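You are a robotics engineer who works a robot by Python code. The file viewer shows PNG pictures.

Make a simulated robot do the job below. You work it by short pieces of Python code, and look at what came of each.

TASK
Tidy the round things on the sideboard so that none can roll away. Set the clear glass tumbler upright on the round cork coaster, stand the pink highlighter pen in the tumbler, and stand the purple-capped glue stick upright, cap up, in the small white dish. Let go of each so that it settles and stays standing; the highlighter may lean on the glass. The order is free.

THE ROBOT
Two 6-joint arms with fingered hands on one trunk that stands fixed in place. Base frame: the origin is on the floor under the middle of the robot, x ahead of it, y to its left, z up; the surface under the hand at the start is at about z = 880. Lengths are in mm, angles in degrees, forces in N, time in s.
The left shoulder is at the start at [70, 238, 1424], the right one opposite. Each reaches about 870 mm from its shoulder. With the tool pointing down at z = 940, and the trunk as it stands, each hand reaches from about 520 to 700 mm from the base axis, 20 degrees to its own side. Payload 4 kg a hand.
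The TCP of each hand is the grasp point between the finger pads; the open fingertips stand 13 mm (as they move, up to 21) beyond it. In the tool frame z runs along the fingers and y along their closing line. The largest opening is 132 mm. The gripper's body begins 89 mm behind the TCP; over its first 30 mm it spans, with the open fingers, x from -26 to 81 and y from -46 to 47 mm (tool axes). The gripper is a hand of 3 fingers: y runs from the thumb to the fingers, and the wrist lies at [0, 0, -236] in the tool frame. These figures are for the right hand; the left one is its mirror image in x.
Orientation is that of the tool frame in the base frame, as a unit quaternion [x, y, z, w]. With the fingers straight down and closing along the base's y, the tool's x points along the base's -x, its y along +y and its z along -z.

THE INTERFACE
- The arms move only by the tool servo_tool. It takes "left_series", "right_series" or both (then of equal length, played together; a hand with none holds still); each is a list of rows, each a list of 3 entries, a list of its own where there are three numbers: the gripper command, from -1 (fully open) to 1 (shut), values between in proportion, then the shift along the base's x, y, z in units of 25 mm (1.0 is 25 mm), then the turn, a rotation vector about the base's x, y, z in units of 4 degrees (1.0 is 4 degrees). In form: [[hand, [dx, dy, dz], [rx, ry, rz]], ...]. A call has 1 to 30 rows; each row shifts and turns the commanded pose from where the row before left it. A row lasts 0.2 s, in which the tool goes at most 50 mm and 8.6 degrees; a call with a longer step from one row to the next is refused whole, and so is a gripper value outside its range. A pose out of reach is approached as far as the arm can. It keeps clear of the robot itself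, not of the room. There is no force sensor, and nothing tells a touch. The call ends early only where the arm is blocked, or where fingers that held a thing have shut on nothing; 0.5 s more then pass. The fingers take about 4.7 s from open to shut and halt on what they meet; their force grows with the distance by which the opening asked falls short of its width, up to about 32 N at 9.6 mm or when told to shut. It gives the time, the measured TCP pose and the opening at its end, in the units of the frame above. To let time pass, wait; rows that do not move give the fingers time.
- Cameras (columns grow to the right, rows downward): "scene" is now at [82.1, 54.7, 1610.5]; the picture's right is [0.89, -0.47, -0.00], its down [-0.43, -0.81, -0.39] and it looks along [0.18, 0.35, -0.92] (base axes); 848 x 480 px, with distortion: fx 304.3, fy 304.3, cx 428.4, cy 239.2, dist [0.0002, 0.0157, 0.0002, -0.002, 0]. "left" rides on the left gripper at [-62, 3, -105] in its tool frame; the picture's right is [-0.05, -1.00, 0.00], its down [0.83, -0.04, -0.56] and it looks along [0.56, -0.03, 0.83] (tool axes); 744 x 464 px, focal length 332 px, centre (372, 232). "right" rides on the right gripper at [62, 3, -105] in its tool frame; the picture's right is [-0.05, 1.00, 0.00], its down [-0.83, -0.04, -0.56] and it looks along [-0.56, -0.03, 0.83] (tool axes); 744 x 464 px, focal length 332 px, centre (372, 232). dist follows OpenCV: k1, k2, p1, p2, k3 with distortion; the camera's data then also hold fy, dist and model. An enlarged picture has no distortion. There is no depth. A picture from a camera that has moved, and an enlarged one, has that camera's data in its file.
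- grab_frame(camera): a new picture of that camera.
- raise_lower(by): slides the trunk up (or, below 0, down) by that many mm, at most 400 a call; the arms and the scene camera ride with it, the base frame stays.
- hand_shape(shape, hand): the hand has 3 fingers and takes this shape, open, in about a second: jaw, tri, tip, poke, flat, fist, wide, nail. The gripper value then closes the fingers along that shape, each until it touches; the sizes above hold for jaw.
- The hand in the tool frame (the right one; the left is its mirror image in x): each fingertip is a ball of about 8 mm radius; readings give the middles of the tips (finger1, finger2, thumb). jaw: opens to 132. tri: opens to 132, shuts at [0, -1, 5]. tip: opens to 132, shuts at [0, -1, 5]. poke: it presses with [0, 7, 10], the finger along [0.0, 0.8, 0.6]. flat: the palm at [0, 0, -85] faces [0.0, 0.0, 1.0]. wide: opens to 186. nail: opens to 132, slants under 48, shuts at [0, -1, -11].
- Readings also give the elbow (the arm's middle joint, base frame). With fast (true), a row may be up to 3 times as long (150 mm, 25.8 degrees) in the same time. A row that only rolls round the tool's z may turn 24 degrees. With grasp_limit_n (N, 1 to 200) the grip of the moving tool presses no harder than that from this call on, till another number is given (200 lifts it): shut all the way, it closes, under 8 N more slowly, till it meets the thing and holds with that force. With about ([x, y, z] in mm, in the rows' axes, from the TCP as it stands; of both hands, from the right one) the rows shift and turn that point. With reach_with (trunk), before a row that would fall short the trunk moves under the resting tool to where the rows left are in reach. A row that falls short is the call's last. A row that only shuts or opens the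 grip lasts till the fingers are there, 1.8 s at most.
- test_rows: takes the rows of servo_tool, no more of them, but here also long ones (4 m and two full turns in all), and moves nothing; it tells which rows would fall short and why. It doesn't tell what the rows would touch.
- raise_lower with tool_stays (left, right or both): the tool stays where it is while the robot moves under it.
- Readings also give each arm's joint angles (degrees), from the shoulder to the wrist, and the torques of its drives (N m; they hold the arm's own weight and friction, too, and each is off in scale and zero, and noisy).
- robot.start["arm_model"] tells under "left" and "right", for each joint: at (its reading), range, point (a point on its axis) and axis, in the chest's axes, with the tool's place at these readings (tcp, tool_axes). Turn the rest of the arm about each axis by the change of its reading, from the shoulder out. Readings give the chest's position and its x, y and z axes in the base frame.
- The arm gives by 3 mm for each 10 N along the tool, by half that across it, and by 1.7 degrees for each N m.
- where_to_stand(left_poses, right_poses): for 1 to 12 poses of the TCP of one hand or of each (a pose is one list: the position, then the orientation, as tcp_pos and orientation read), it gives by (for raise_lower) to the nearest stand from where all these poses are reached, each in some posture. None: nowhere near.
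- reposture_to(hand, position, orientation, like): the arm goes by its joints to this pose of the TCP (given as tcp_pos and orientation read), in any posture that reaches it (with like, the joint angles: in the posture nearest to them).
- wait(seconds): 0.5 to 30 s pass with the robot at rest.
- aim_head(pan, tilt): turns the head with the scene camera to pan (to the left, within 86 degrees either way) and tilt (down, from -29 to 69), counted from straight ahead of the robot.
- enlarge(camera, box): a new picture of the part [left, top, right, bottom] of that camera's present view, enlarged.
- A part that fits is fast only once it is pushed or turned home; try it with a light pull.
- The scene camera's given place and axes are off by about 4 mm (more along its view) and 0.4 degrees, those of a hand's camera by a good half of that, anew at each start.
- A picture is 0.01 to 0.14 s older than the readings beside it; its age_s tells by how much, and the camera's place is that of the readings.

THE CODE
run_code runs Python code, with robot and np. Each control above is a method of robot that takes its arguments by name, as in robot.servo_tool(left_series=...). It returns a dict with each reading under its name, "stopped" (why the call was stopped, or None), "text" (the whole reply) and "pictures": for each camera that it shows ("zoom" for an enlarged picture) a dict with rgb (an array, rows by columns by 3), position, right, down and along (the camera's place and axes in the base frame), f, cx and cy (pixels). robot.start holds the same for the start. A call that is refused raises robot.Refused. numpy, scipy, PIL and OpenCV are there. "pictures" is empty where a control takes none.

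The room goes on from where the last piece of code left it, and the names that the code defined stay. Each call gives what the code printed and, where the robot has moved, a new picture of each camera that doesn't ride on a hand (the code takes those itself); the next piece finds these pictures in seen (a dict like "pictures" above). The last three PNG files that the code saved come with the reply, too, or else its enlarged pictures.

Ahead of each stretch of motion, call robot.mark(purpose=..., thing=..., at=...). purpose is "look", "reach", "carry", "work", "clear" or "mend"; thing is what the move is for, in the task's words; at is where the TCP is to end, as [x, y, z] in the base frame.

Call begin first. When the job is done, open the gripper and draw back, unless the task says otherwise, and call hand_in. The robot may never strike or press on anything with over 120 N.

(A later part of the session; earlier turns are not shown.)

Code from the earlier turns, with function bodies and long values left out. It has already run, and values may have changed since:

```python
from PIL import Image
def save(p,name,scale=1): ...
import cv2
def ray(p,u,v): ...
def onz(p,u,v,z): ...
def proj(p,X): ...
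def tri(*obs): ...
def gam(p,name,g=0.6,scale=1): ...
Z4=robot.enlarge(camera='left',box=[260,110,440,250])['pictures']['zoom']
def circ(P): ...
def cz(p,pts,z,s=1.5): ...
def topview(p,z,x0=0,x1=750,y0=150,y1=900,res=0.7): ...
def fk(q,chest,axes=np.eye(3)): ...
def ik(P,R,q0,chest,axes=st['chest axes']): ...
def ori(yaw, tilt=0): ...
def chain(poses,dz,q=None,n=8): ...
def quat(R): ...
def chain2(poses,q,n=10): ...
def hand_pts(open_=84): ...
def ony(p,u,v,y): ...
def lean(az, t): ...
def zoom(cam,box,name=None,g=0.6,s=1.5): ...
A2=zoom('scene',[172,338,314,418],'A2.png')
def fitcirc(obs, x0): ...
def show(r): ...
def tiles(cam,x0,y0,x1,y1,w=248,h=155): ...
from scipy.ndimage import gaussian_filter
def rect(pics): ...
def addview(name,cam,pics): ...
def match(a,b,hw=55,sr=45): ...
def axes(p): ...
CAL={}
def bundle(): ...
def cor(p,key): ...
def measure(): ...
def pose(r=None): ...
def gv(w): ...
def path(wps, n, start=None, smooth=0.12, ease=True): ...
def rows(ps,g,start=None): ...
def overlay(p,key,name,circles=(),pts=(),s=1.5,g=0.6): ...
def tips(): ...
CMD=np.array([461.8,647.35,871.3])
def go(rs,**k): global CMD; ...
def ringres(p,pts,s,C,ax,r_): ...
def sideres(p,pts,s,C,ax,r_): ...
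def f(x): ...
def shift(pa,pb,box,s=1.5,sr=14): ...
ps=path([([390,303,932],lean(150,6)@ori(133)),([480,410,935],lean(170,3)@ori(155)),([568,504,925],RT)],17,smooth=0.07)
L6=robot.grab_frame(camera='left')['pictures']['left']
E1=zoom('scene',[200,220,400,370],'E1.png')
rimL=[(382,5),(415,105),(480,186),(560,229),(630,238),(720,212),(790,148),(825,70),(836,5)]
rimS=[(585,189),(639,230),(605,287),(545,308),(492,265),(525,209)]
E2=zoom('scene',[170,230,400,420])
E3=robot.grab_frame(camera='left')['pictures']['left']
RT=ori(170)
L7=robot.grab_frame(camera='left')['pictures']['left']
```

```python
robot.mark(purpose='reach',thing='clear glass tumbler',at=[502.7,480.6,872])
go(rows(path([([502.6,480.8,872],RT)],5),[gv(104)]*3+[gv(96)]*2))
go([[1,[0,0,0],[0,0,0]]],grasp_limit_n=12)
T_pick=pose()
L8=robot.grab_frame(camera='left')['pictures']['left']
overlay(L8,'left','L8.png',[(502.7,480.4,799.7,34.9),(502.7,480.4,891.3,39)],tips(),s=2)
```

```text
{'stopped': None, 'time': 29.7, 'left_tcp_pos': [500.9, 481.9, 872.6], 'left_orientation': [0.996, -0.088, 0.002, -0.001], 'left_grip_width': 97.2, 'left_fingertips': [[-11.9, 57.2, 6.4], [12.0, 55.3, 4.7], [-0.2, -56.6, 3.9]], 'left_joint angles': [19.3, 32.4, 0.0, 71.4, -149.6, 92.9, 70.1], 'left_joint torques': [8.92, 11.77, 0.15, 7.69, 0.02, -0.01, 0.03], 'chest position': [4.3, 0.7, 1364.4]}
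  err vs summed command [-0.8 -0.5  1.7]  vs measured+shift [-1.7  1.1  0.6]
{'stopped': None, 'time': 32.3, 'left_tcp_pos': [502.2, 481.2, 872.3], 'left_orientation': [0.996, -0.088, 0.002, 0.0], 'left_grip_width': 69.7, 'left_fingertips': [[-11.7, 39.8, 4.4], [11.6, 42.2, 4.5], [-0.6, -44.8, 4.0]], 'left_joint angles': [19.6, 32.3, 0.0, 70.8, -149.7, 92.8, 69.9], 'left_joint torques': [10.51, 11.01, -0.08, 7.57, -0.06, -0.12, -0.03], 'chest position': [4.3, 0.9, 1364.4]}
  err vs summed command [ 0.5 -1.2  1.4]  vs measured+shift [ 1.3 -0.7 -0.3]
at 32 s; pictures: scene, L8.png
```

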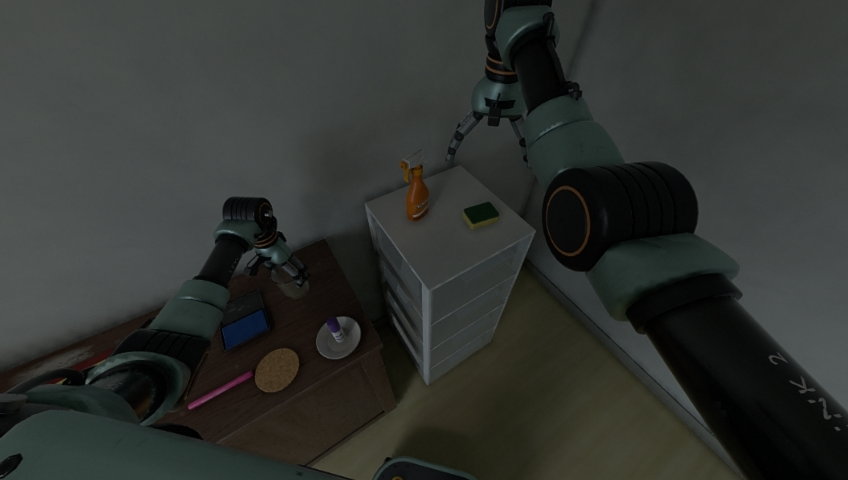

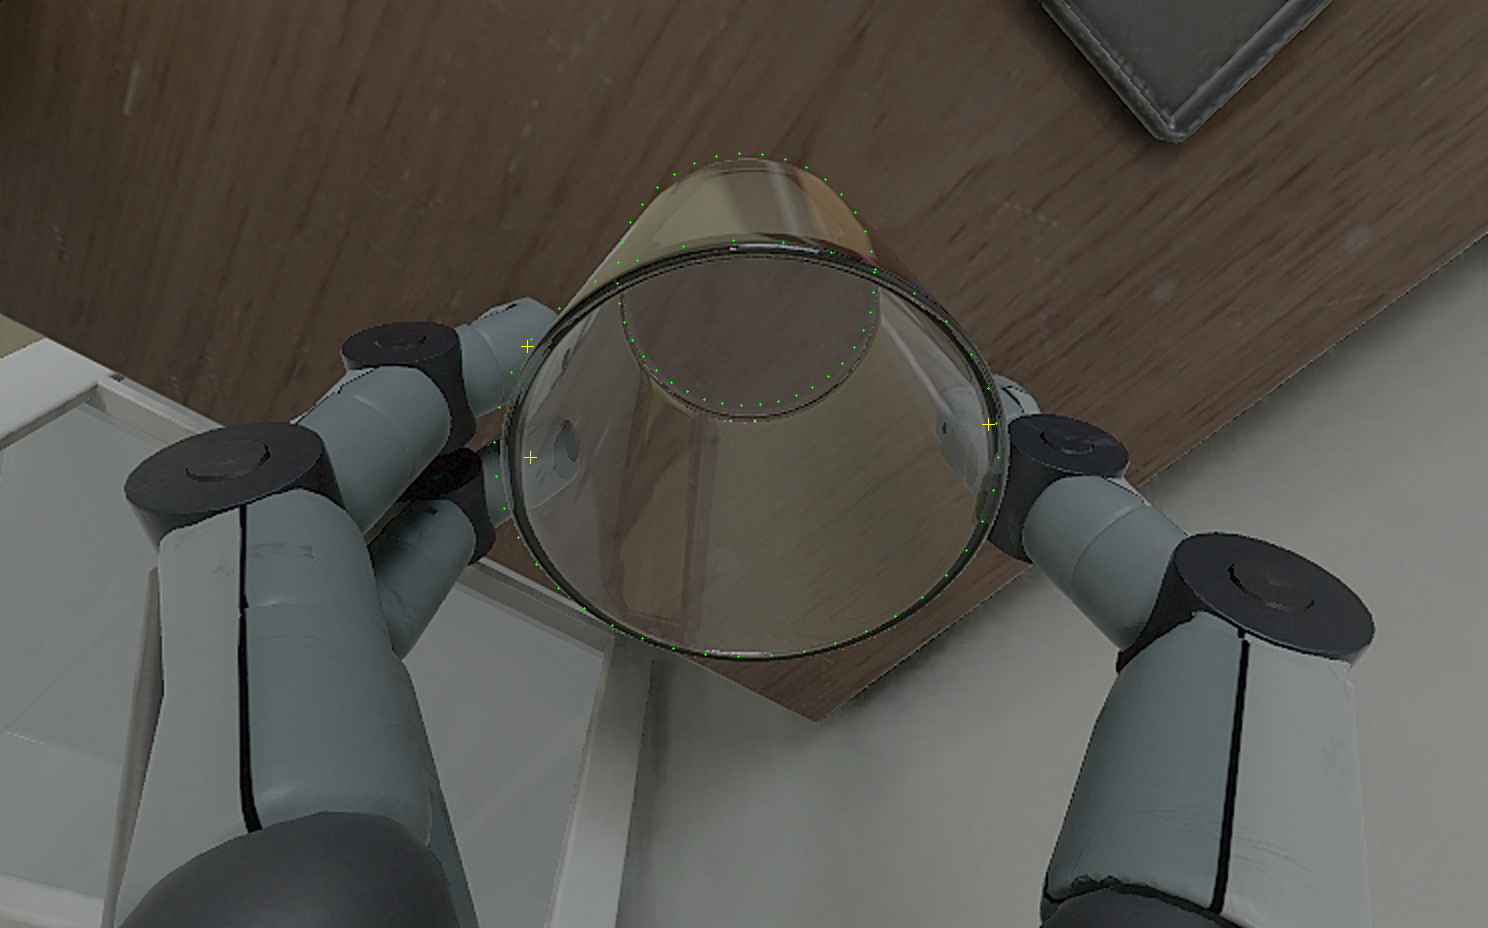

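```python
F0=zoom('left',[240,60,520,340])
robot.mark(purpose='carry',thing='clear glass tumbler',at=[291,413.5,878])
p0=pose()[0];cur=robot.raise_lower(by=50);show(cur);CMD=CMD+[0,0,50]
assert cur['left_grip_width']>60
RC=ori(135)
go(rows(path([([320,422,920],ori(140)),([291,413.5,893],RC)],13,smooth=0.25),1))
L9=robot.grab_frame(camera='left')['pictures']['left']
overlay(L9,'left','L9.png',[(289,415.7,805.2,49.6)],tips(),s=2)
F1=zoom('scene',[190,300,350,410],'F1.png')
F2=zoom('left',[240,60,520,340])
Image.fromarray((255*(np.concatenate([F0['rgb'],F2['rgb']],1)/255.)**.6).astype(np.uint8)).save('F2.png')
```

```text
{'stopped': None, 'time': 33.5, 'left_tcp_pos': [502.6, 480.8, 922.2], 'left_orientation': [0.996, -0.088, 0.001, 0.0], 'left_grip_width': 69.7, 'left_fingertips': [[-11.7, 39.8, 4.4], [11.6, 42.2, 4.5], [-0.6, -44.8, 4.0]], 'left_joint angles': [19.5, 32.3, 0.0, 71.0, -149.7, 92.8, 69.9], 'left_joint torques': [10.56, 12.79, 0.06, 8.8, 0.09, 0.07, 0.03], 'chest position': [4.8, 2.3, 1414.2]}
{'stopped': None, 'time': 36.5, 'left_tcp_pos': [290.4, 413.8, 894.0], 'left_orientation': [0.924, -0.383, 0.003, 0.002], 'left_grip_width': 69.7, 'left_fingertips': [[-11.7, 39.8, 4.4], [11.6, 42.2, 4.5], [-0.6, -44.8, 4.0]], 'left_joint angles': [-30.6, 53.0, 0.0, 114.0, -134.5, 74.8, 64.5], 'left_joint torques': [1.77, 12.51, 0.13, 6.74, 0.07, -0.07, 0.01], 'chest position': [3.0, 2.8, 1413.6]}
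  err vs summed command [ 0.3 -1.3  2.3]  vs measured+shift [-0.6  0.3  1. ]
at 36 s; pictures: scene, L9.png, F1.png, F2.png
```

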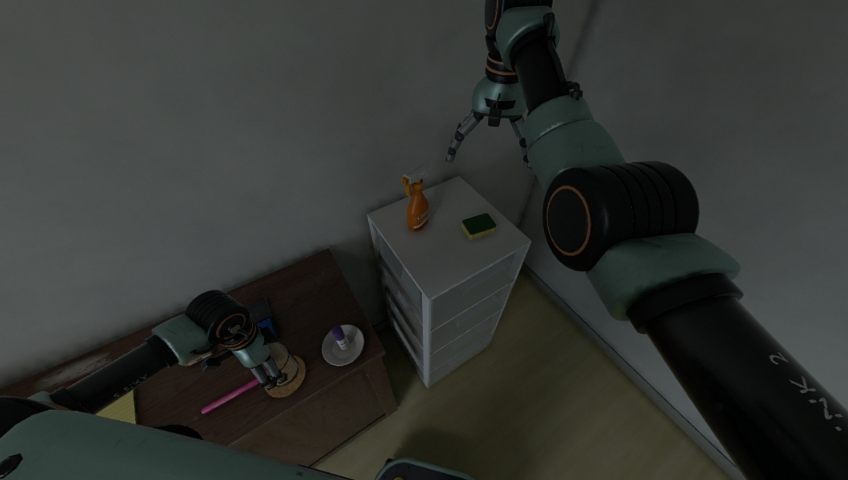

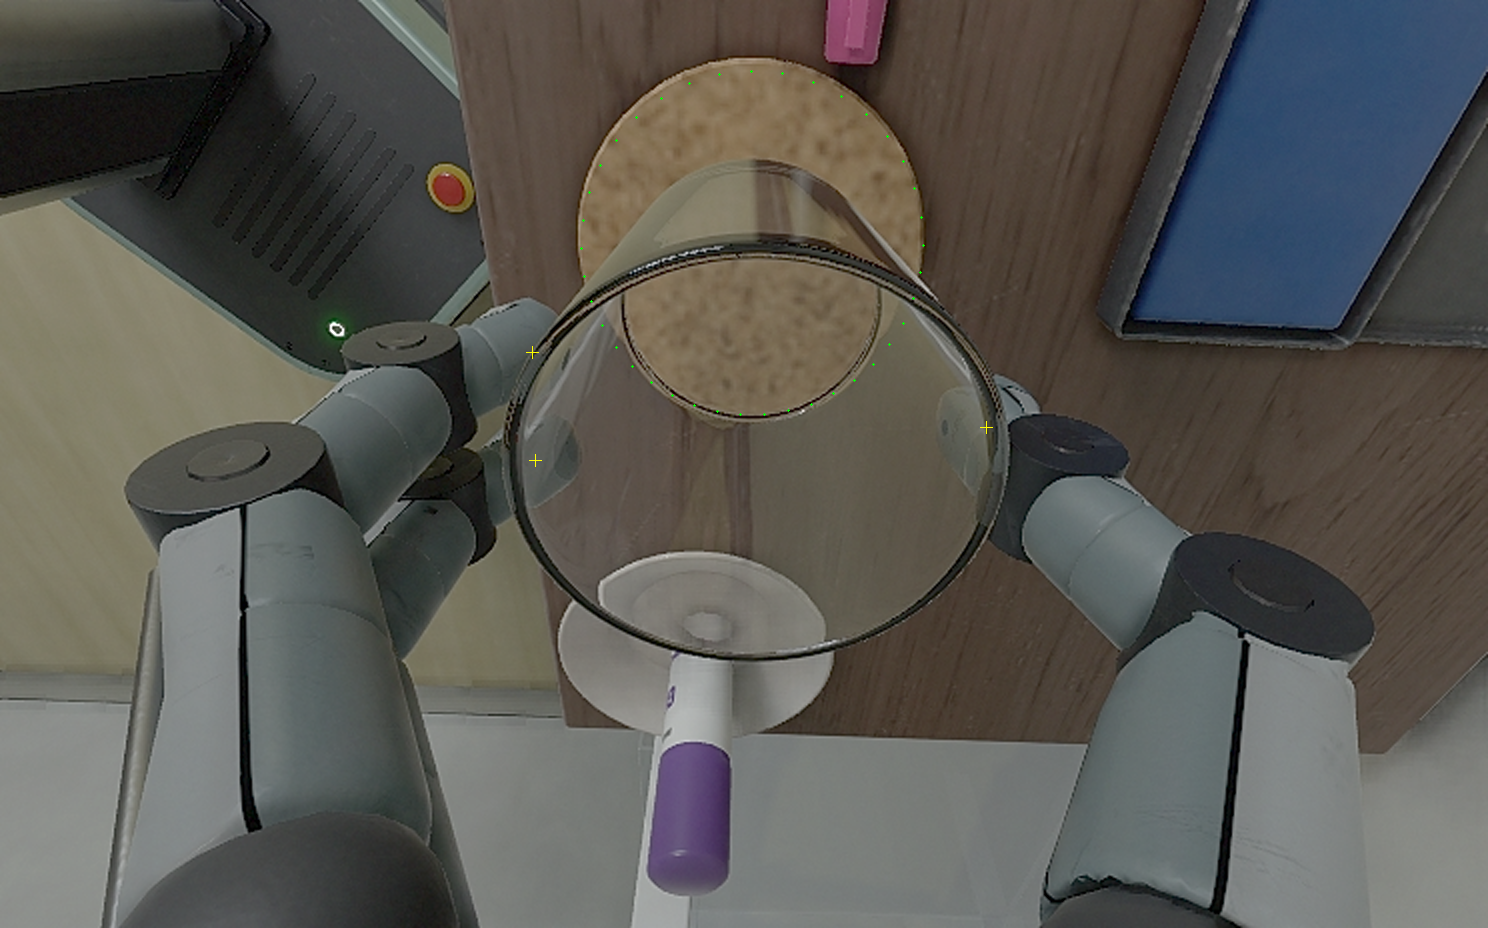

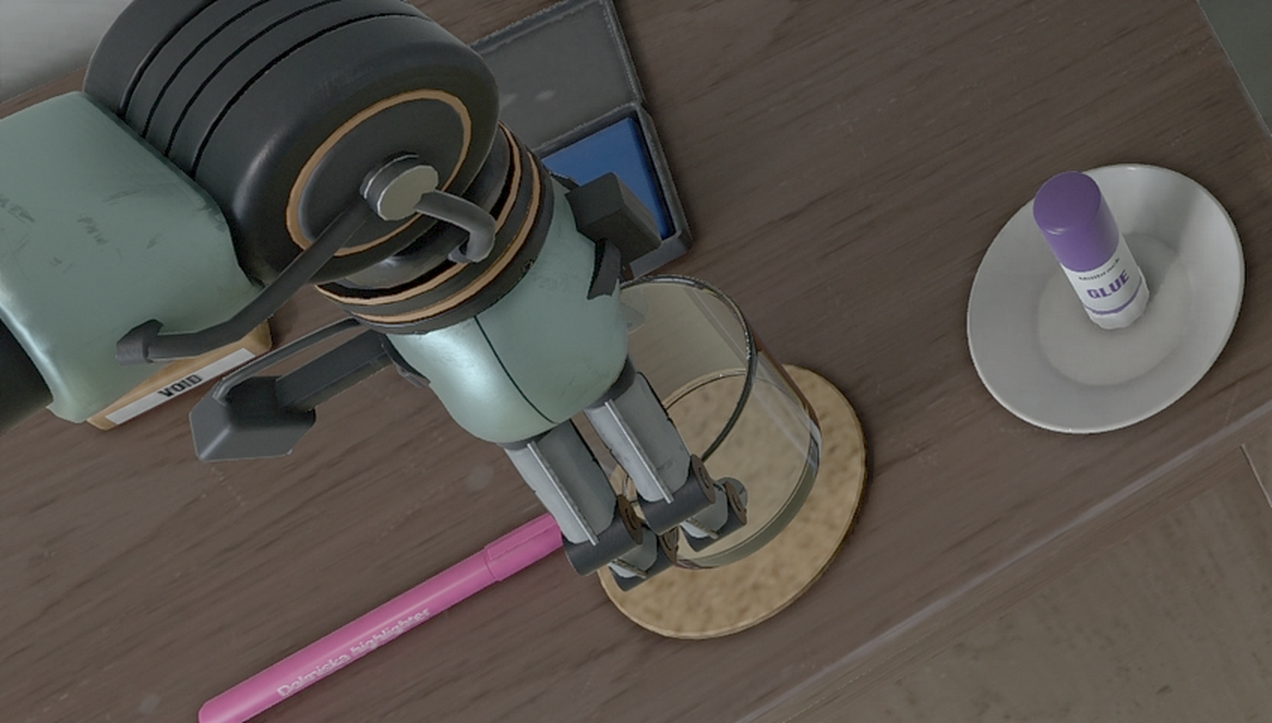

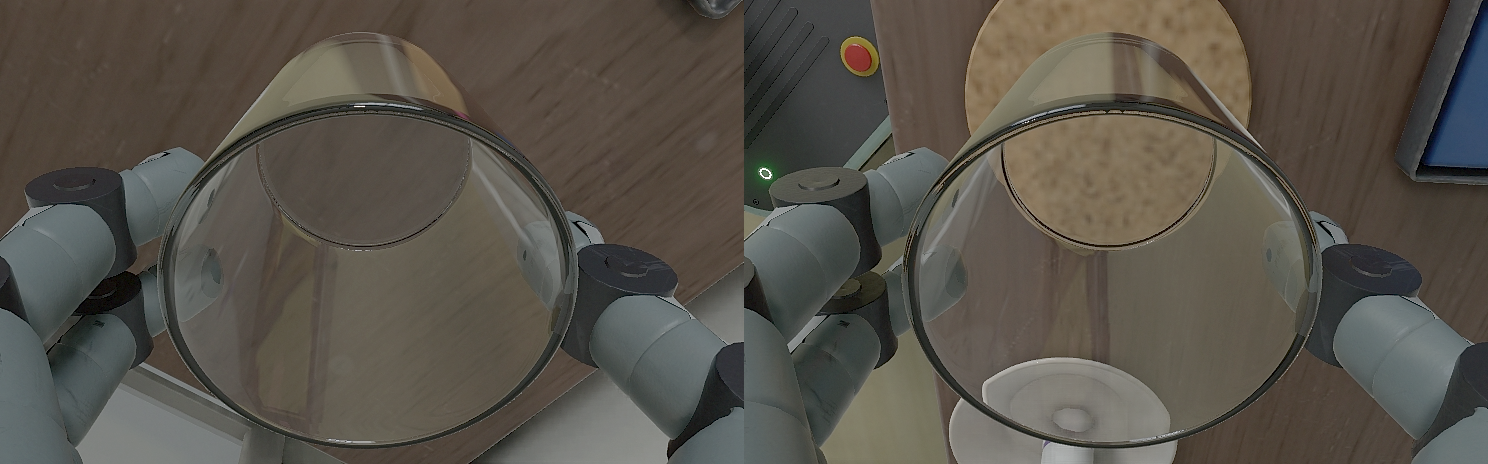

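```python
co9=[(750,61),(660,88),(605,148),(580,235),(850,93),(900,150),(923,235)]
print('coaster',cz(cor(L9,'left'),co9,805.2,2))
robot.mark(purpose='carry',thing='clear glass tumbler',at=[290,414.3,877])
go(rows(path([([290,414.3,877],RC)],6),1))
F3=zoom('left',[240,60,520,340])
print('rim',shift(F2,F3,(250,395,500,449),1),'rimside',shift(F2,F3,(150,220,200,360),1),'knuckle',shift(F2,F3,(580,240,690,330),1))
F4=zoom('scene',[190,300,350,410],'F4.png')
L10=robot.grab_frame(camera='left')['pictures']['left']
overlay(L10,'left','L10.png',[(289,415.7,805.2,49.6)],tips(),s=2)
```

```text
coaster (array([287.21, 417.1 ]), np.float64(49.3325608747648), np.float64(0.16520179557274828))
{'stopped': None, 'time': 37.9, 'left_tcp_pos': [290.4, 412.4, 877.1], 'left_orientation': [0.924, -0.383, 0.0, 0.0], 'left_grip_width': 69.2, 'left_fingertips': [[-11.7, 39.8, 4.4], [11.6, 42.2, 4.5], [-0.6, -44.8, 4.0]], 'left_joint angles': [-28.8, 47.9, 0.0, 111.3, -138.2, 76.3, 61.1], 'left_joint torques': [1.45, 11.85, 0.17, 6.33, 0.18, -0.01, 0.03], 'chest position': [2.9, 2.7, 1413.6]}
  err vs summed command [ 0.7 -3.2  2.4]  vs measured+shift [ 0.4 -1.9  0.1]
rim [0.21 0.08 0.79] rimside [ 0.   -0.02  0.98] knuckle [-0.01  0.01  1.  ]
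at 38 s; pictures: scene, F4.png, L10.png
```

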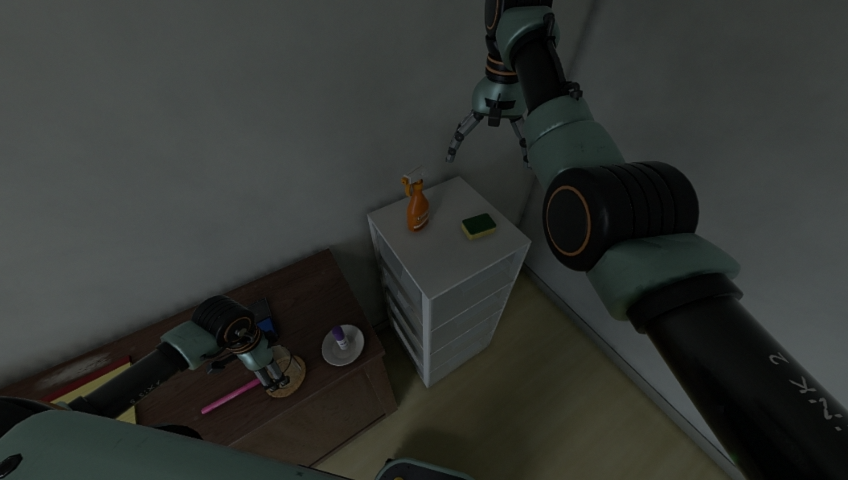

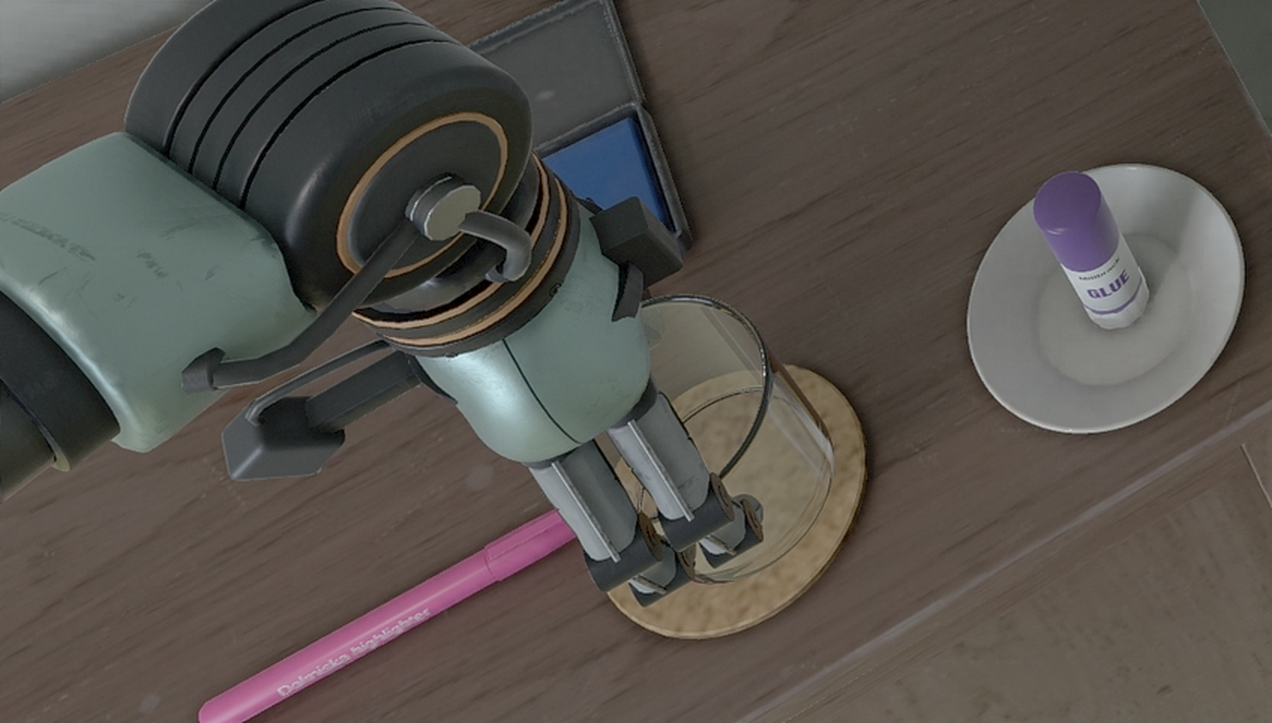

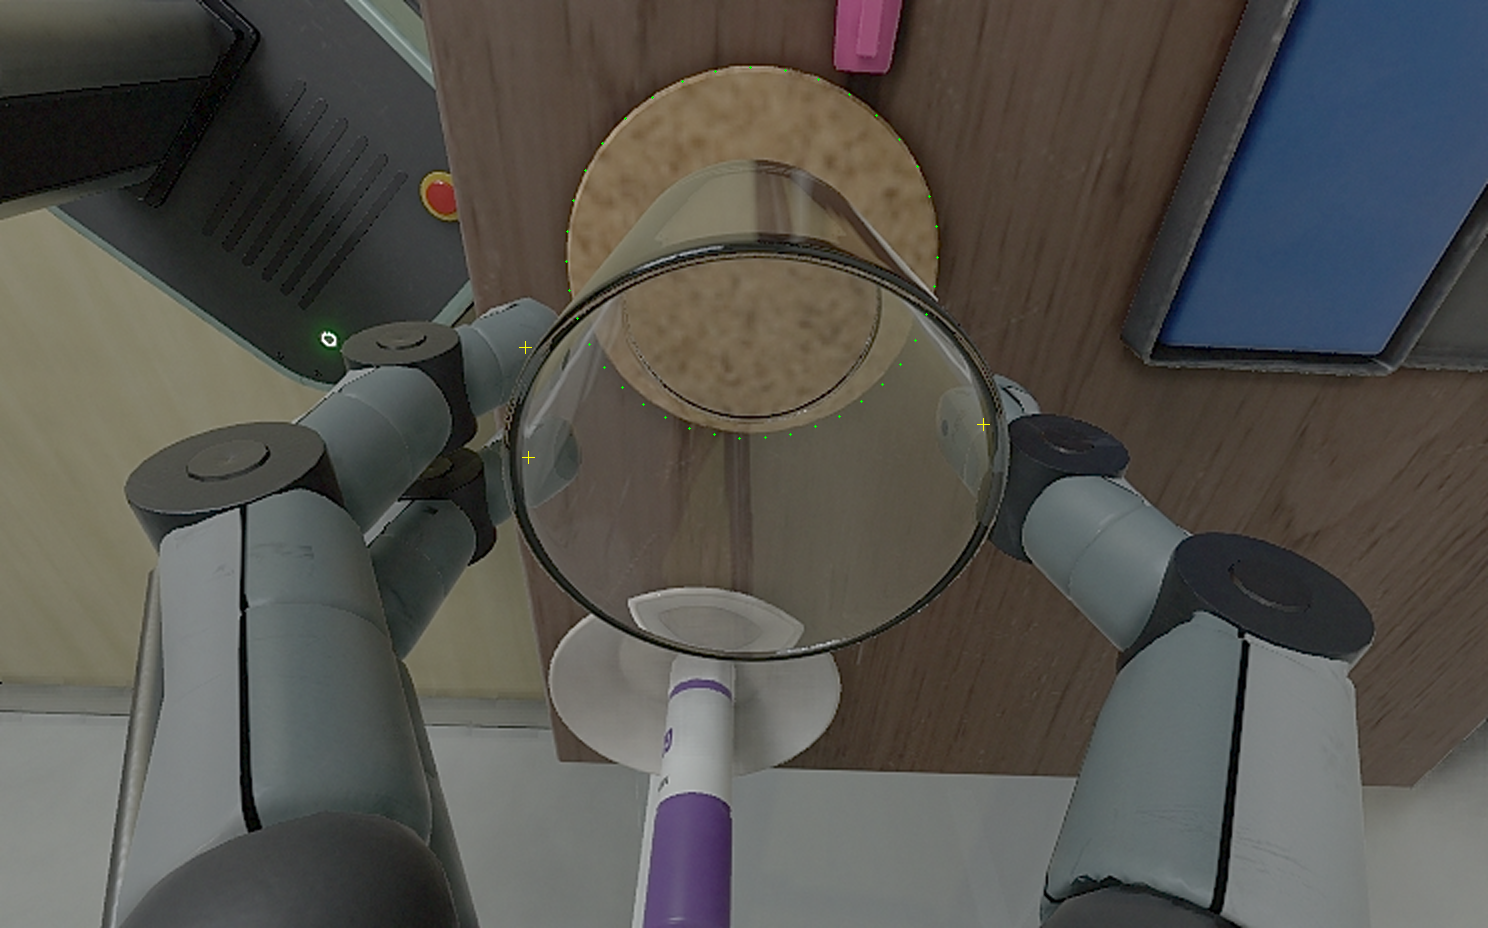

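```python
robot.mark(purpose='clear',thing='clear glass tumbler',at=[290,413,950])
go([[gv(104),[0,0,0],[0,0,0]]])
cur=robot.raise_lower(by=75);show(cur);CMD=CMD+[0,0,75]
robot.mark(purpose='reach',thing='pink highlighter pen',at=[251,484,802])
cur=robot.hand_shape(shape='nail',hand='left');show(cur);print(cur['text'])
L11=robot.grab_frame(camera='left')['pictures']['left']
overlay(L11,'left','L11.png',[(288.5,416.2,805.2,49.6),(291,412.5,896.8,39)],tips(),s=2)
G1=zoom('scene',[180,315,380,435],'G1.png')
```

```text
{'stopped': None, 'time': 39.5, 'left_tcp_pos': [291.6, 413.3, 876.8], 'left_orientation': [0.924, -0.383, 0.0, 0.0], 'left_grip_width': 103.4, 'left_fingertips': [[-11.9, 59.6, 5.2], [12.7, 59.9, 5.1], [-0.6, -61.6, 3.6]], 'left_joint angles': [-28.8, 48.0, 0.0, 111.2, -138.1, 76.2, 61.1], 'left_joint torques': [1.23, 11.1, 0.1, 5.92, 0.0, 0.01, -0.01], 'chest position': [2.8, 2.6, 1413.6]}
  err vs summed command [ 1.9 -2.3  2.1]  vs measured+shift [ 1.2  0.9 -0.3]
{'stopped': None, 'time': 40.9, 'left_tcp_pos': [290.4, 413.9, 952.4], 'left_orientation': [0.924, -0.383, 0.0, 0.0], 'left_grip_width': 103.5, 'left_fingertips': [[-11.9, 59.6, 5.2], [12.7, 59.9, 5.1], [-0.6, -61.6, 3.6]], 'left_joint angles': [-28.7, 47.8, 0.0, 111.0, -138.2, 76.2, 60.9], 'left_joint torques': [1.02, 11.93, -0.03, 6.27, 0.08, 0.01, 0.05], 'chest position': [3.4, 2.2, 1489.0]}
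{'stopped': None, 'time': 41.8, 'left_tcp_pos': [290.4, 413.6, 952.3], 'left_orientation': [0.924, -0.383, 0.0, 0.0], 'left_grip_width': 131.8, 'left_fingertips': [[-12.5, 74.5, 5.1], [11.8, 73.1, 6.0], [0.6, -75.7, 3.4]], 'left_joint angles': [-28.7, 47.7, 0.0, 111.1, -138.3, 76.2, 60.9], 'left_joint torques': [1.37, 11.06, 0.19, 6.04, 0.02, -0.01, 0.01], 'chest position': [3.6, 2.4, 1489.0]}
time: 41.8
left_tcp_pos: [290.4, 413.6, 952.3]
left_orientation: [0.924, -0.383, 0.0, 0.0]
left_grip_width: 131.8
left_shape: nail
left_fingertips: [[-12.5, 74.5, 5.1], [11.8, 73.1, 6.0], [0.6, -75.7, 3.4]]
left_joint angles: [-28.7, 47.7, 0.0, 111.1, -138.3, 76.2, 60.9]
left_joint torques: [1.37, 11.06, 0.19, 6.04, 0.02, -0.01, 0.01]
left_elbow: [-6.0, 476.1, 1285.6]
right_tcp_pos: [646.9, 8.6, 1344.0]
right_orientation: [0.0, 1.0, -0.001, -0.001]
right_grip_width: 131.8
right_shape: jaw
right_fingertips: [[12.1, 74.0, 5.3], [-11.4, 74.1, 4.3], [-0.1, -74.7, 3.9]]
right_joint angles: [83.9, -23.6, 0.0, 28.3, -2.6, -112.8, -67.6]
right_joint torques: [21.72, 1.22, 2.71, 4.6, -0.04, -0.27, -0.36]
right_elbow: [363.7, -108.2, 1488.5]
trunk travel left (down, up): [-935.0, 5.0]
chest position: [3.6, 2.4, 1489.0]
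chest axes: [[1.0, 0.0, -0.0024], [0.0, 1.0, -0.0016], [0.0024, 0.0016, 1.0]]
head pan, tilt: [12.1, 50.0]
at 42 s; pictures: scene, L11.png, G1.png
```

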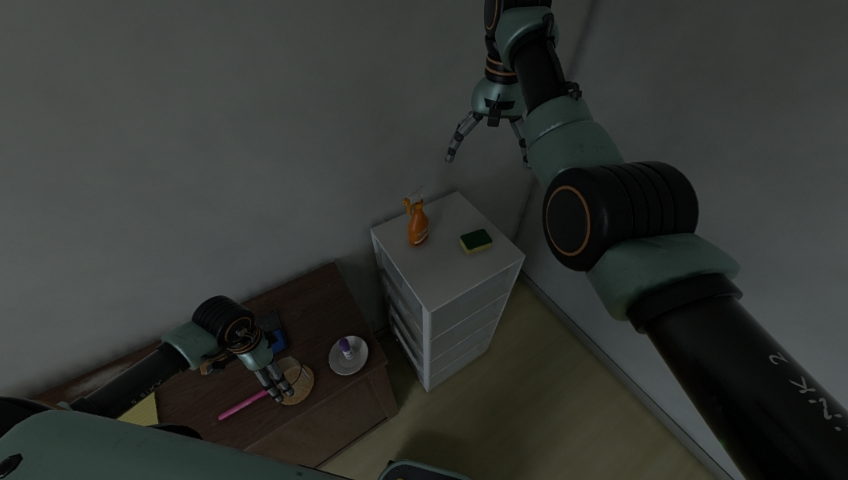

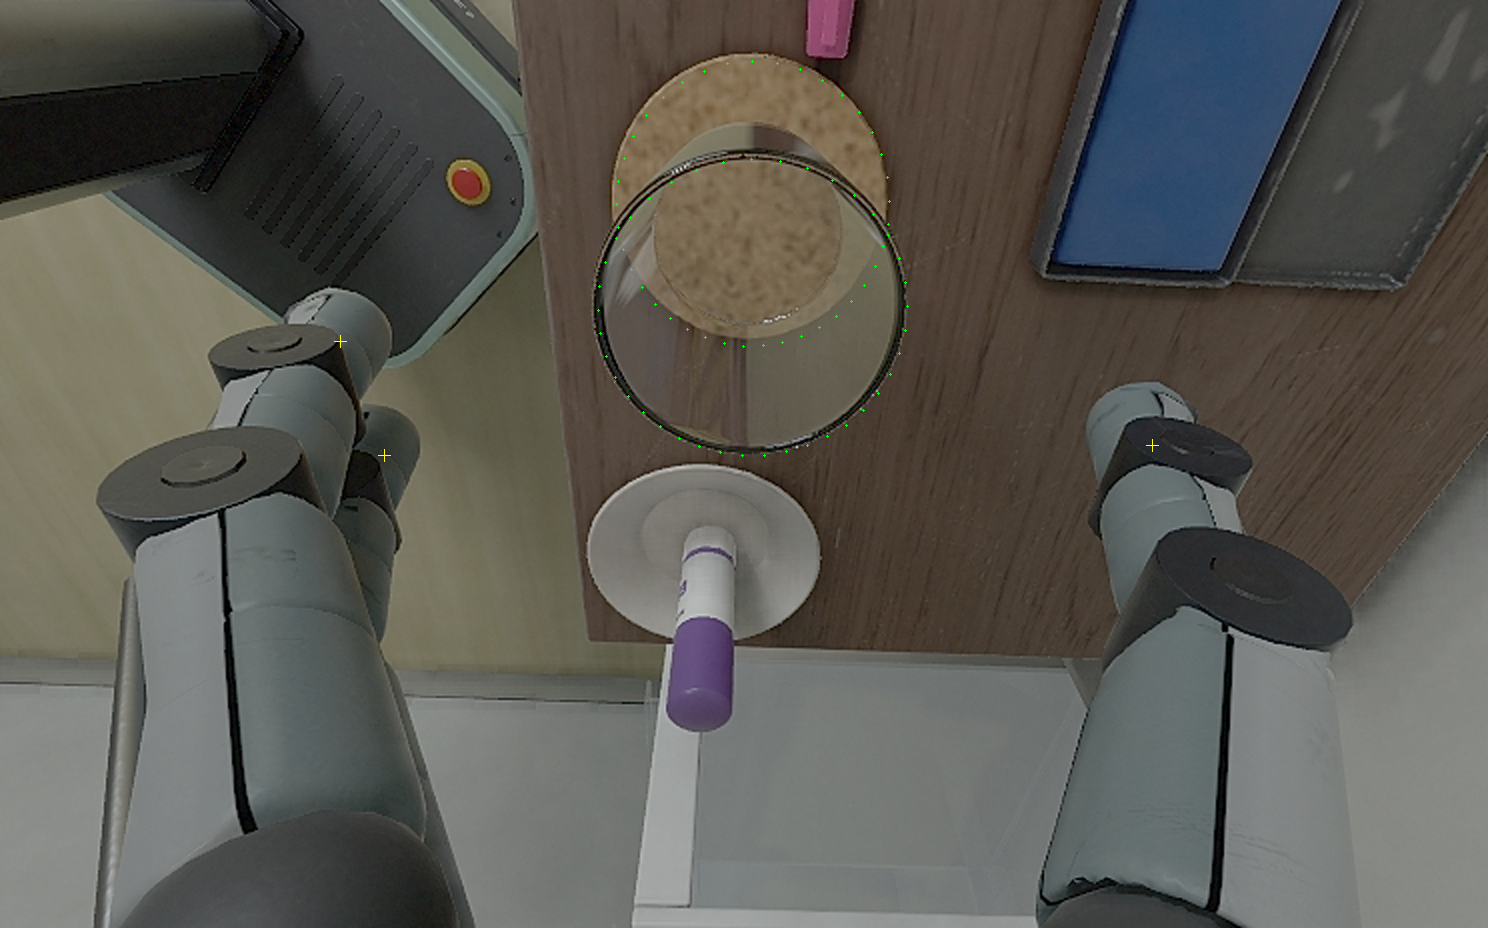

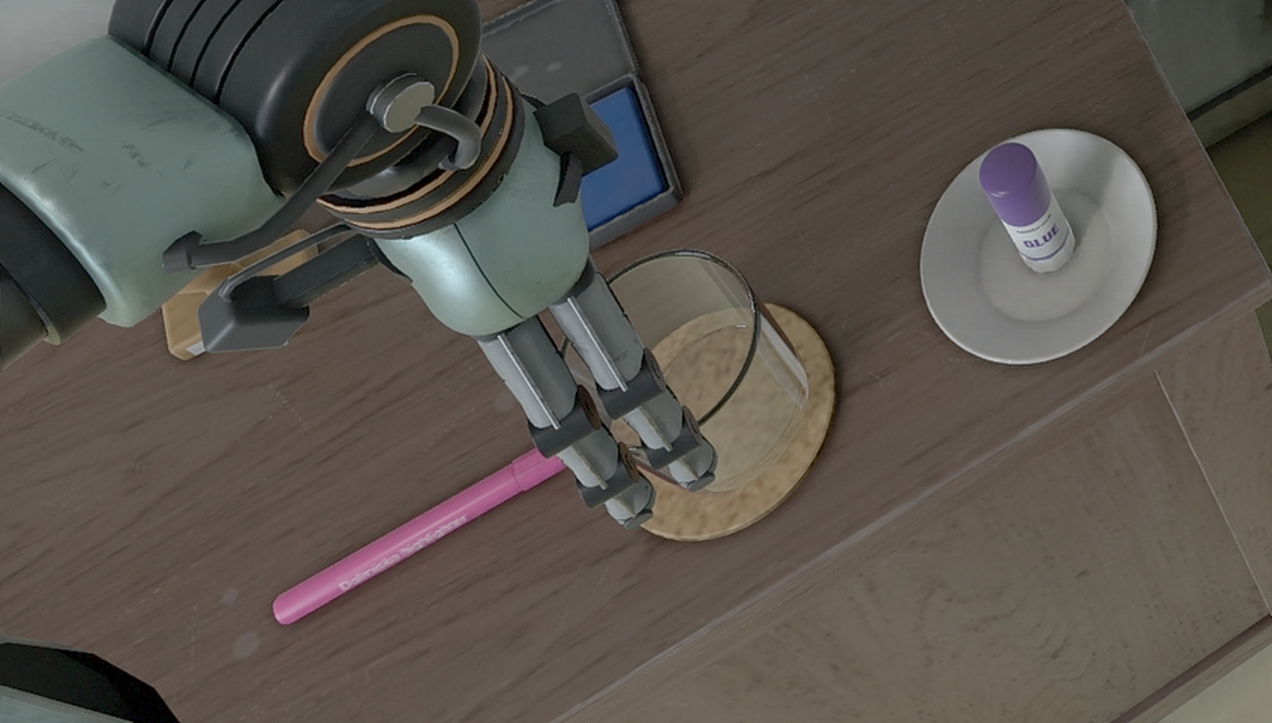

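```python
addview('L11','left',tiles('left',248,0,744,310));addview('S11','scene',[G1]);addview('L10','left',[L10]);addview('L7','left',[L7])
import io,contextlib
with contextlib.redirect_stdout(io.StringIO()) as o: bundle()
print(o.getvalue().splitlines()[-1]);measure()
def pinkmask(p):
    a=cv2.GaussianBlur(np.asarray(p['rgb']).astype(np.float32),(0,0),0.7)
    m=((a[...,0]>1.5*a[...,1])&(a[...,2]>1.2*a[...,1])&(a[...,0]>1.15*a[...,2])).astype(np.uint8)
    m=cv2.morphologyEx(m,cv2.MORPH_CLOSE,np.ones((7,7)));n,l,stt,_=cv2.connectedComponentsWithStats(m);return l==1+stt[1:,4].argmax()
def penline(p,key,z):
    v,u=np.nonzero(pinkmask(p));q=cor(p,key)
    d=np.outer((u+.5-q['cx'])/q['f'],q['right'])+np.outer((v+.5-q['cy'])/q['f'],q['down'])+q['along'];P=(q['position']+d*((z-q['position'][2])/d[:,2])[:,None])[:,:2]
    c=P.mean(0);e=np.linalg.svd(P-c,full_matrices=False)[2][0];e*=np.sign(e[0]);t=(P-c)@e;w=(P-c)@[-e[1],e[0]]
    print(key,'butt',c+e*t.min(),'cap',c+e*t.max(),'len %.1f'%np.ptp(t),'dir %.1f'%np.degrees(np.arctan2(e[1],e[0])),'widths',np.array([np.ptp(w[abs(t-x)<1.5]) for x in np.linspace(t.min()+6,t.max()-6,8)]))
    return c,e
zp=CAL['z']+6.5
penline(Z4,'L0',zp);penline(A2,'S1',zp);penline(G1,'S11',zp);penline(L11,'L11',zp)
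print('glass',fitcirc([(cor(L11,'L11'),[(750,155),(640,197),(599,310),(650,418),(745,451),(860,412),(903,310),(860,199)],2),(cor(G1,'S11'),[(612,280),(685,252),(738,275),(756,330),(735,385),(703,421)],1.5)],[291,412,897,39]))
print('cap/body step',tri((cor(Z4,'L0'),413/1.5,424/1.5),(cor(A2,'S1'),690/1.5,448/1.5)))
D=65;q=cur['left_joint angles']
for yaw in (140,150,160):
  print(yaw)
  chain2([('now',[290,413.6,952],ori(135),D),('over',[250,480,925],ori(135),D),('penh',[246,489,860],ori(135,2),D),('pen',[251,484,802],ori(135,2),D),('penup',[249,486,850],ori(135,2),D),('a',[256,470,925],ori(135,15),D),('b',[295,425,1000],ori(135,40),D),('turn',[298,408,1020],ori(yaw,75),D),('in',[298,408,920],ori(yaw,75),D),('out',[240,460,965],ori(yaw,70),D)],q)
```

```text
z 799.3 +- 1.6 left [-1.56  0.96 -0.76 -0.05 -0.09  0.03] [0.21 0.89 1.27 0.05 0.05 0.05] scene [ 2.4   0.19  5.39  0.44  0.03 -0.41] rms 0.24938444780221597
coaster (array([288.71, 415.65, 804.77,  49.62]), np.float64(0.2894191215674029))
dish rim (array([387.5 , 297.88, 823.82,  54.73]), np.float64(0.4876581058390896))
dish floor (array([387.63, 298.21, 807.6 ,  30.54]), np.float64(0.3803050340992333))
pen cap end (array([267.96, 467.23, 805.83]), [0.13102384366438513, 0.13102384366423767])
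glue top (array([464.07, 648.55, 892.94]), [0.23043390115657236, 0.2951442784263496, 0.45618610164455653])
glue cap lower edge (array([463.48, 647.73, 858.44,  12.24]), np.float64(0.09118206371969162))
glass rim (array([567.9 , 504.37, 891.29,  39.02]), np.float64(0.3517072308886187))
glass base (array([568.98, 504.48]), np.float64(34.8755652261442), np.float64(0.1844623819887487))
glass floor (array([569.  , 504.52, 808.4 ,  32.54]), np.float64(0.8190684914471734))
L0 butt [174.13 561.45] cap [270.07 465.55] len 135.7 dir -45.0 widths [12.42 13.53 13.05 13.   13.47 13.45 15.14 14.  ]
S1 butt [174.61 560.33] cap [269.74 465.76] len 134.1 dir -44.8 widths [14.64 14.8  14.93 14.82 14.81 14.85 16.55 15.31]
S11 butt [174.63 560.63] cap [258.58 475.79] len 119.4 dir -45.3 widths [14.96 15.33 15.24 15.12 15.11 15.2  15.59 13.12]
L11 butt [258.65 481.17] cap [267.2  464.66] len 18.6 dir -62.6 widths [16.77 16.56 16.25 16.31 15.89 15.79 15.84 15.42]
glass (array([291.56, 412.36, 896.47,  38.98]), np.float64(0.4951251434788901))
cap/body step (array([246.  , 490.03, 805.69]), [0.3439158866984017, 0.34391588669826273])
140
now        [ -29.   48.    0.  111. -138.   76.   61.] 0.0
over       [ -39.   60.    0.  103. -128.   58.   58.] err 0.0 minJ6 58 margin 27 J1 elbow [  -9.  515. 1348.]
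penh       [ -31.   46.    0.   89. -132.   57.   43.] err 0.0 minJ6 57 margin 28 J1 elbow [ -20.  467. 1283.]
pen        [ -21.   35.    0.   75. -138.   55.   33.] err 0.0 minJ6 55 margin 26 J5 elbow [   1.  423. 1237.]
penup      [ -29.   43.    0.   87. -134.   58.   41.] err 0.0 minJ6 56 margin 27 J5 elbow [ -17.  457. 1272.]
a          [ -50.   69.    0.  100. -107.   33.   47.] err 0.0 minJ6 33 margin 16 J1 elbow [  -1.  536. 1393.]
b          [-70.  90.   0.  99.  27.  23. -67.] err 16.9 minJ6 7 margin -4 J1 elbow [  79.  558. 1463.]
turn       [-49.  54.   0.  83.  -3.  54. -55.] err 13.0 minJ6 27 margin -9 J1 elbow [ -53.  498. 1345.]
in         [-25.  36.   0.  52. -29.  69. -50.] err 0.0 minJ6 55 margin 20 J1 elbow [ -13.  426. 1243.]
out        [-43.  48.   0.  64. -14.  66. -53.] err 0.0 minJ6 66 margin 23 J1 elbow [ -55.  477. 1315.]
150
now        [ -29.   48.    0.  111. -138.   76.   61.] 0.0
over       [ -39.   60.    0.  103. -128.   58.   58.] err 0.0 minJ6 58 margin 27 J1 elbow [  -9.  515. 1348.]
penh       [ -31.   46.    0.   89. -132.   57.   43.] err 0.0 minJ6 57 margin 28 J1 elbow [ -20.  467. 1283.]
pen        [ -21.   35.    0.   75. -138.   55.   33.] err 0.0 minJ6 55 margin 26 J5 elbow [   1.  423. 1237.]
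penup      [ -29.   43.    0.   87. -134.   58.   41.] err 0.0 minJ6 56 margin 27 J5 elbow [ -17.  457. 1272.]
a          [ -50.   69.    0.  100. -107.   33.   47.] err 0.0 minJ6 33 margin 16 J1 elbow [  -1.  536. 1393.]
b          [-70.  90.   0.  99.  27.  23. -67.] err 16.9 minJ6 7 margin -4 J1 elbow [  79.  558. 1463.]
turn       [-54.  53.   0.  89.  10.  46. -65.] err 13.6 minJ6 27 margin -10 J1 elbow [ -70.  493. 1353.]
in         [-32.  34.   0.  60. -19.  59. -54.] err 0.0 minJ6 47 margin 14 J1 elbow [ -44.  418. 1249.]
out        [-49.  47.   0.  71.  -2.  57. -59.] err 0.0 minJ6 57 margin 17 J1 elbow [ -76.  474. 1327.]
160
now        [ -29.   48.    0.  111. -138.   76.   61.] 0.0
over       [ -39.   60.    0.  103. -128.   58.   58.] err 0.0 minJ6 58 margin 27 J1 elbow [  -9.  515. 1348.]
penh       [ -31.   46.    0.   89. -132.   57.   43.] err 0.0 minJ6 57 margin 28 J1 elbow [ -20.  467. 1283.]
pen        [ -21.   35.    0.   75. -138.   55.   33.] err 0.0 minJ6 55 margin 26 J5 elbow [   1.  423. 1237.]
penup      [ -29.   43.    0.   87. -134.   58.   41.] err 0.0 minJ6 56 margin 27 J5 elbow [ -17.  457. 1272.]
a          [ -50.   69.    0.  100. -107.   33.   47.] err 0.0 minJ6 33 margin 16 J1 elbow [  -1.  536. 1393.]
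b          [-70.  90.   0.  99.  27.  23. -67.] err 16.9 minJ6 7 margin -4 J1 elbow [  79.  558. 1463.]
turn       [-57.  50.   0.  95.  24.  40. -77.] err 14.2 minJ6 26 margin -11 J1 elbow [ -89.  482. 1353.]
in         [-36.  32.   0.  67.  -8.  50. -60.] err 0.0 minJ6 40 margin 11 J1 elbow [ -69.  406. 1253.]
out        [-54.  45.   0.  78.  11.  49. -67.] err 0.0 minJ6 49 margin 12 J1 elbow [ -95.  466. 1334.]
at 42 s; pictures: 130_zoom.png, 131_zoom.png, 132_zoom.png
```

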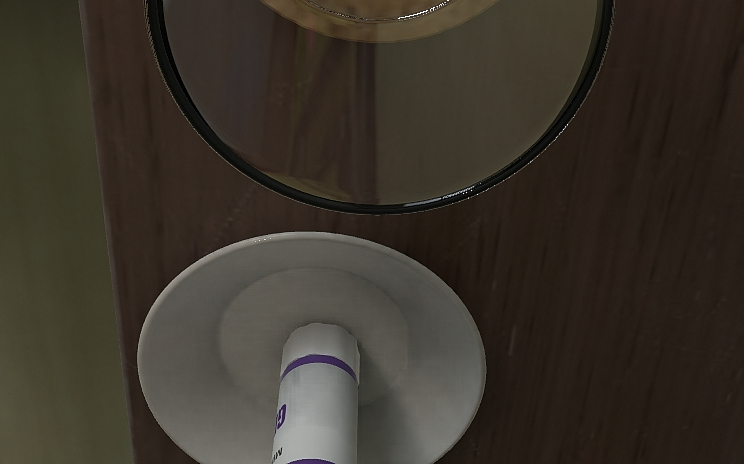

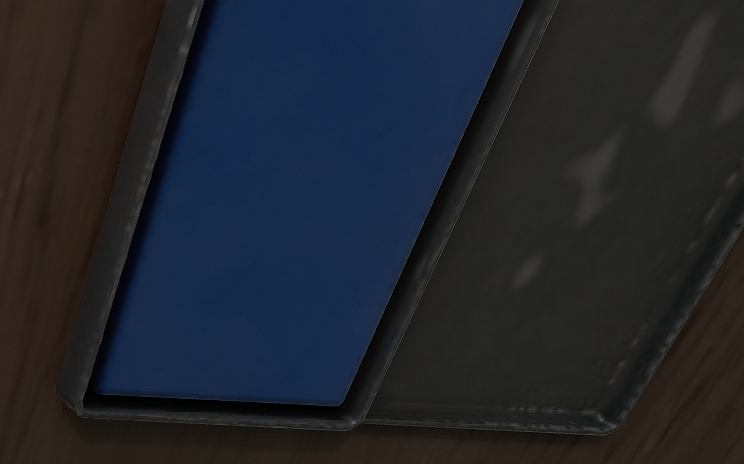

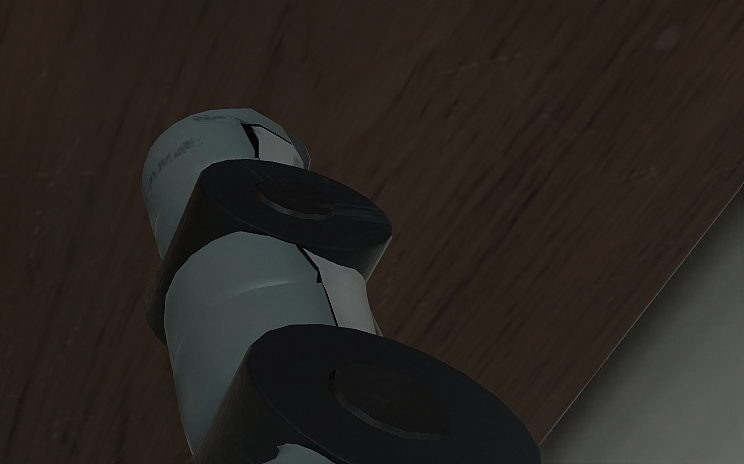

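```python
E=np.array([1,-1,0])/2**.5
CAPEND=np.array([268,467.2,806]);PP=CAPEND-24*E;RP=ori(135,2)
robot.mark(purpose='reach',thing='pink highlighter pen',at=[PP[0],PP[1],802])
go(rows(path([([247,484,928],RP),([PP[0]-3,PP[1]+3,842],RP)],17,smooth=0.25),gv(26)))
L12=robot.grab_frame(camera='left')['pictures']['left']
overlay(L12,'left','L12.png',[(288.7,415.7,804.8,49.6),(291.6,412.4,896.5,39)],tips()+[CAPEND,PP,PP-40*E],s=2)
H1=zoom('scene',[180,315,380,435],'H1.png')
H2=zoom('left',[270,110,490,260],'H2.png')
```

```text
{'stopped': None, 'time': 45.6, 'left_tcp_pos': [247.1, 487.6, 841.3], 'left_orientation': [0.924, -0.383, 0.016, 0.006], 'left_grip_width': 26.1, 'left_fingertips': [[-11.9, 20.8, -10.5], [12.1, 21.5, -11.1], [0.4, -21.5, -12.5]], 'left_joint angles': [-28.0, 41.8, 0.0, 84.8, -134.6, 56.6, 40.1], 'left_joint torques': [0.56, 12.42, 0.09, 5.26, -0.06, 0.06, 0.04], 'chest position': [3.3, 2.5, 1489.0]}
  err vs summed command [-0.23 -1.57  1.9 ]  vs measured+shift [-0.93  0.43 -0.7 ]
at 46 s; pictures: scene, L12.png, H1.png, H2.png
```

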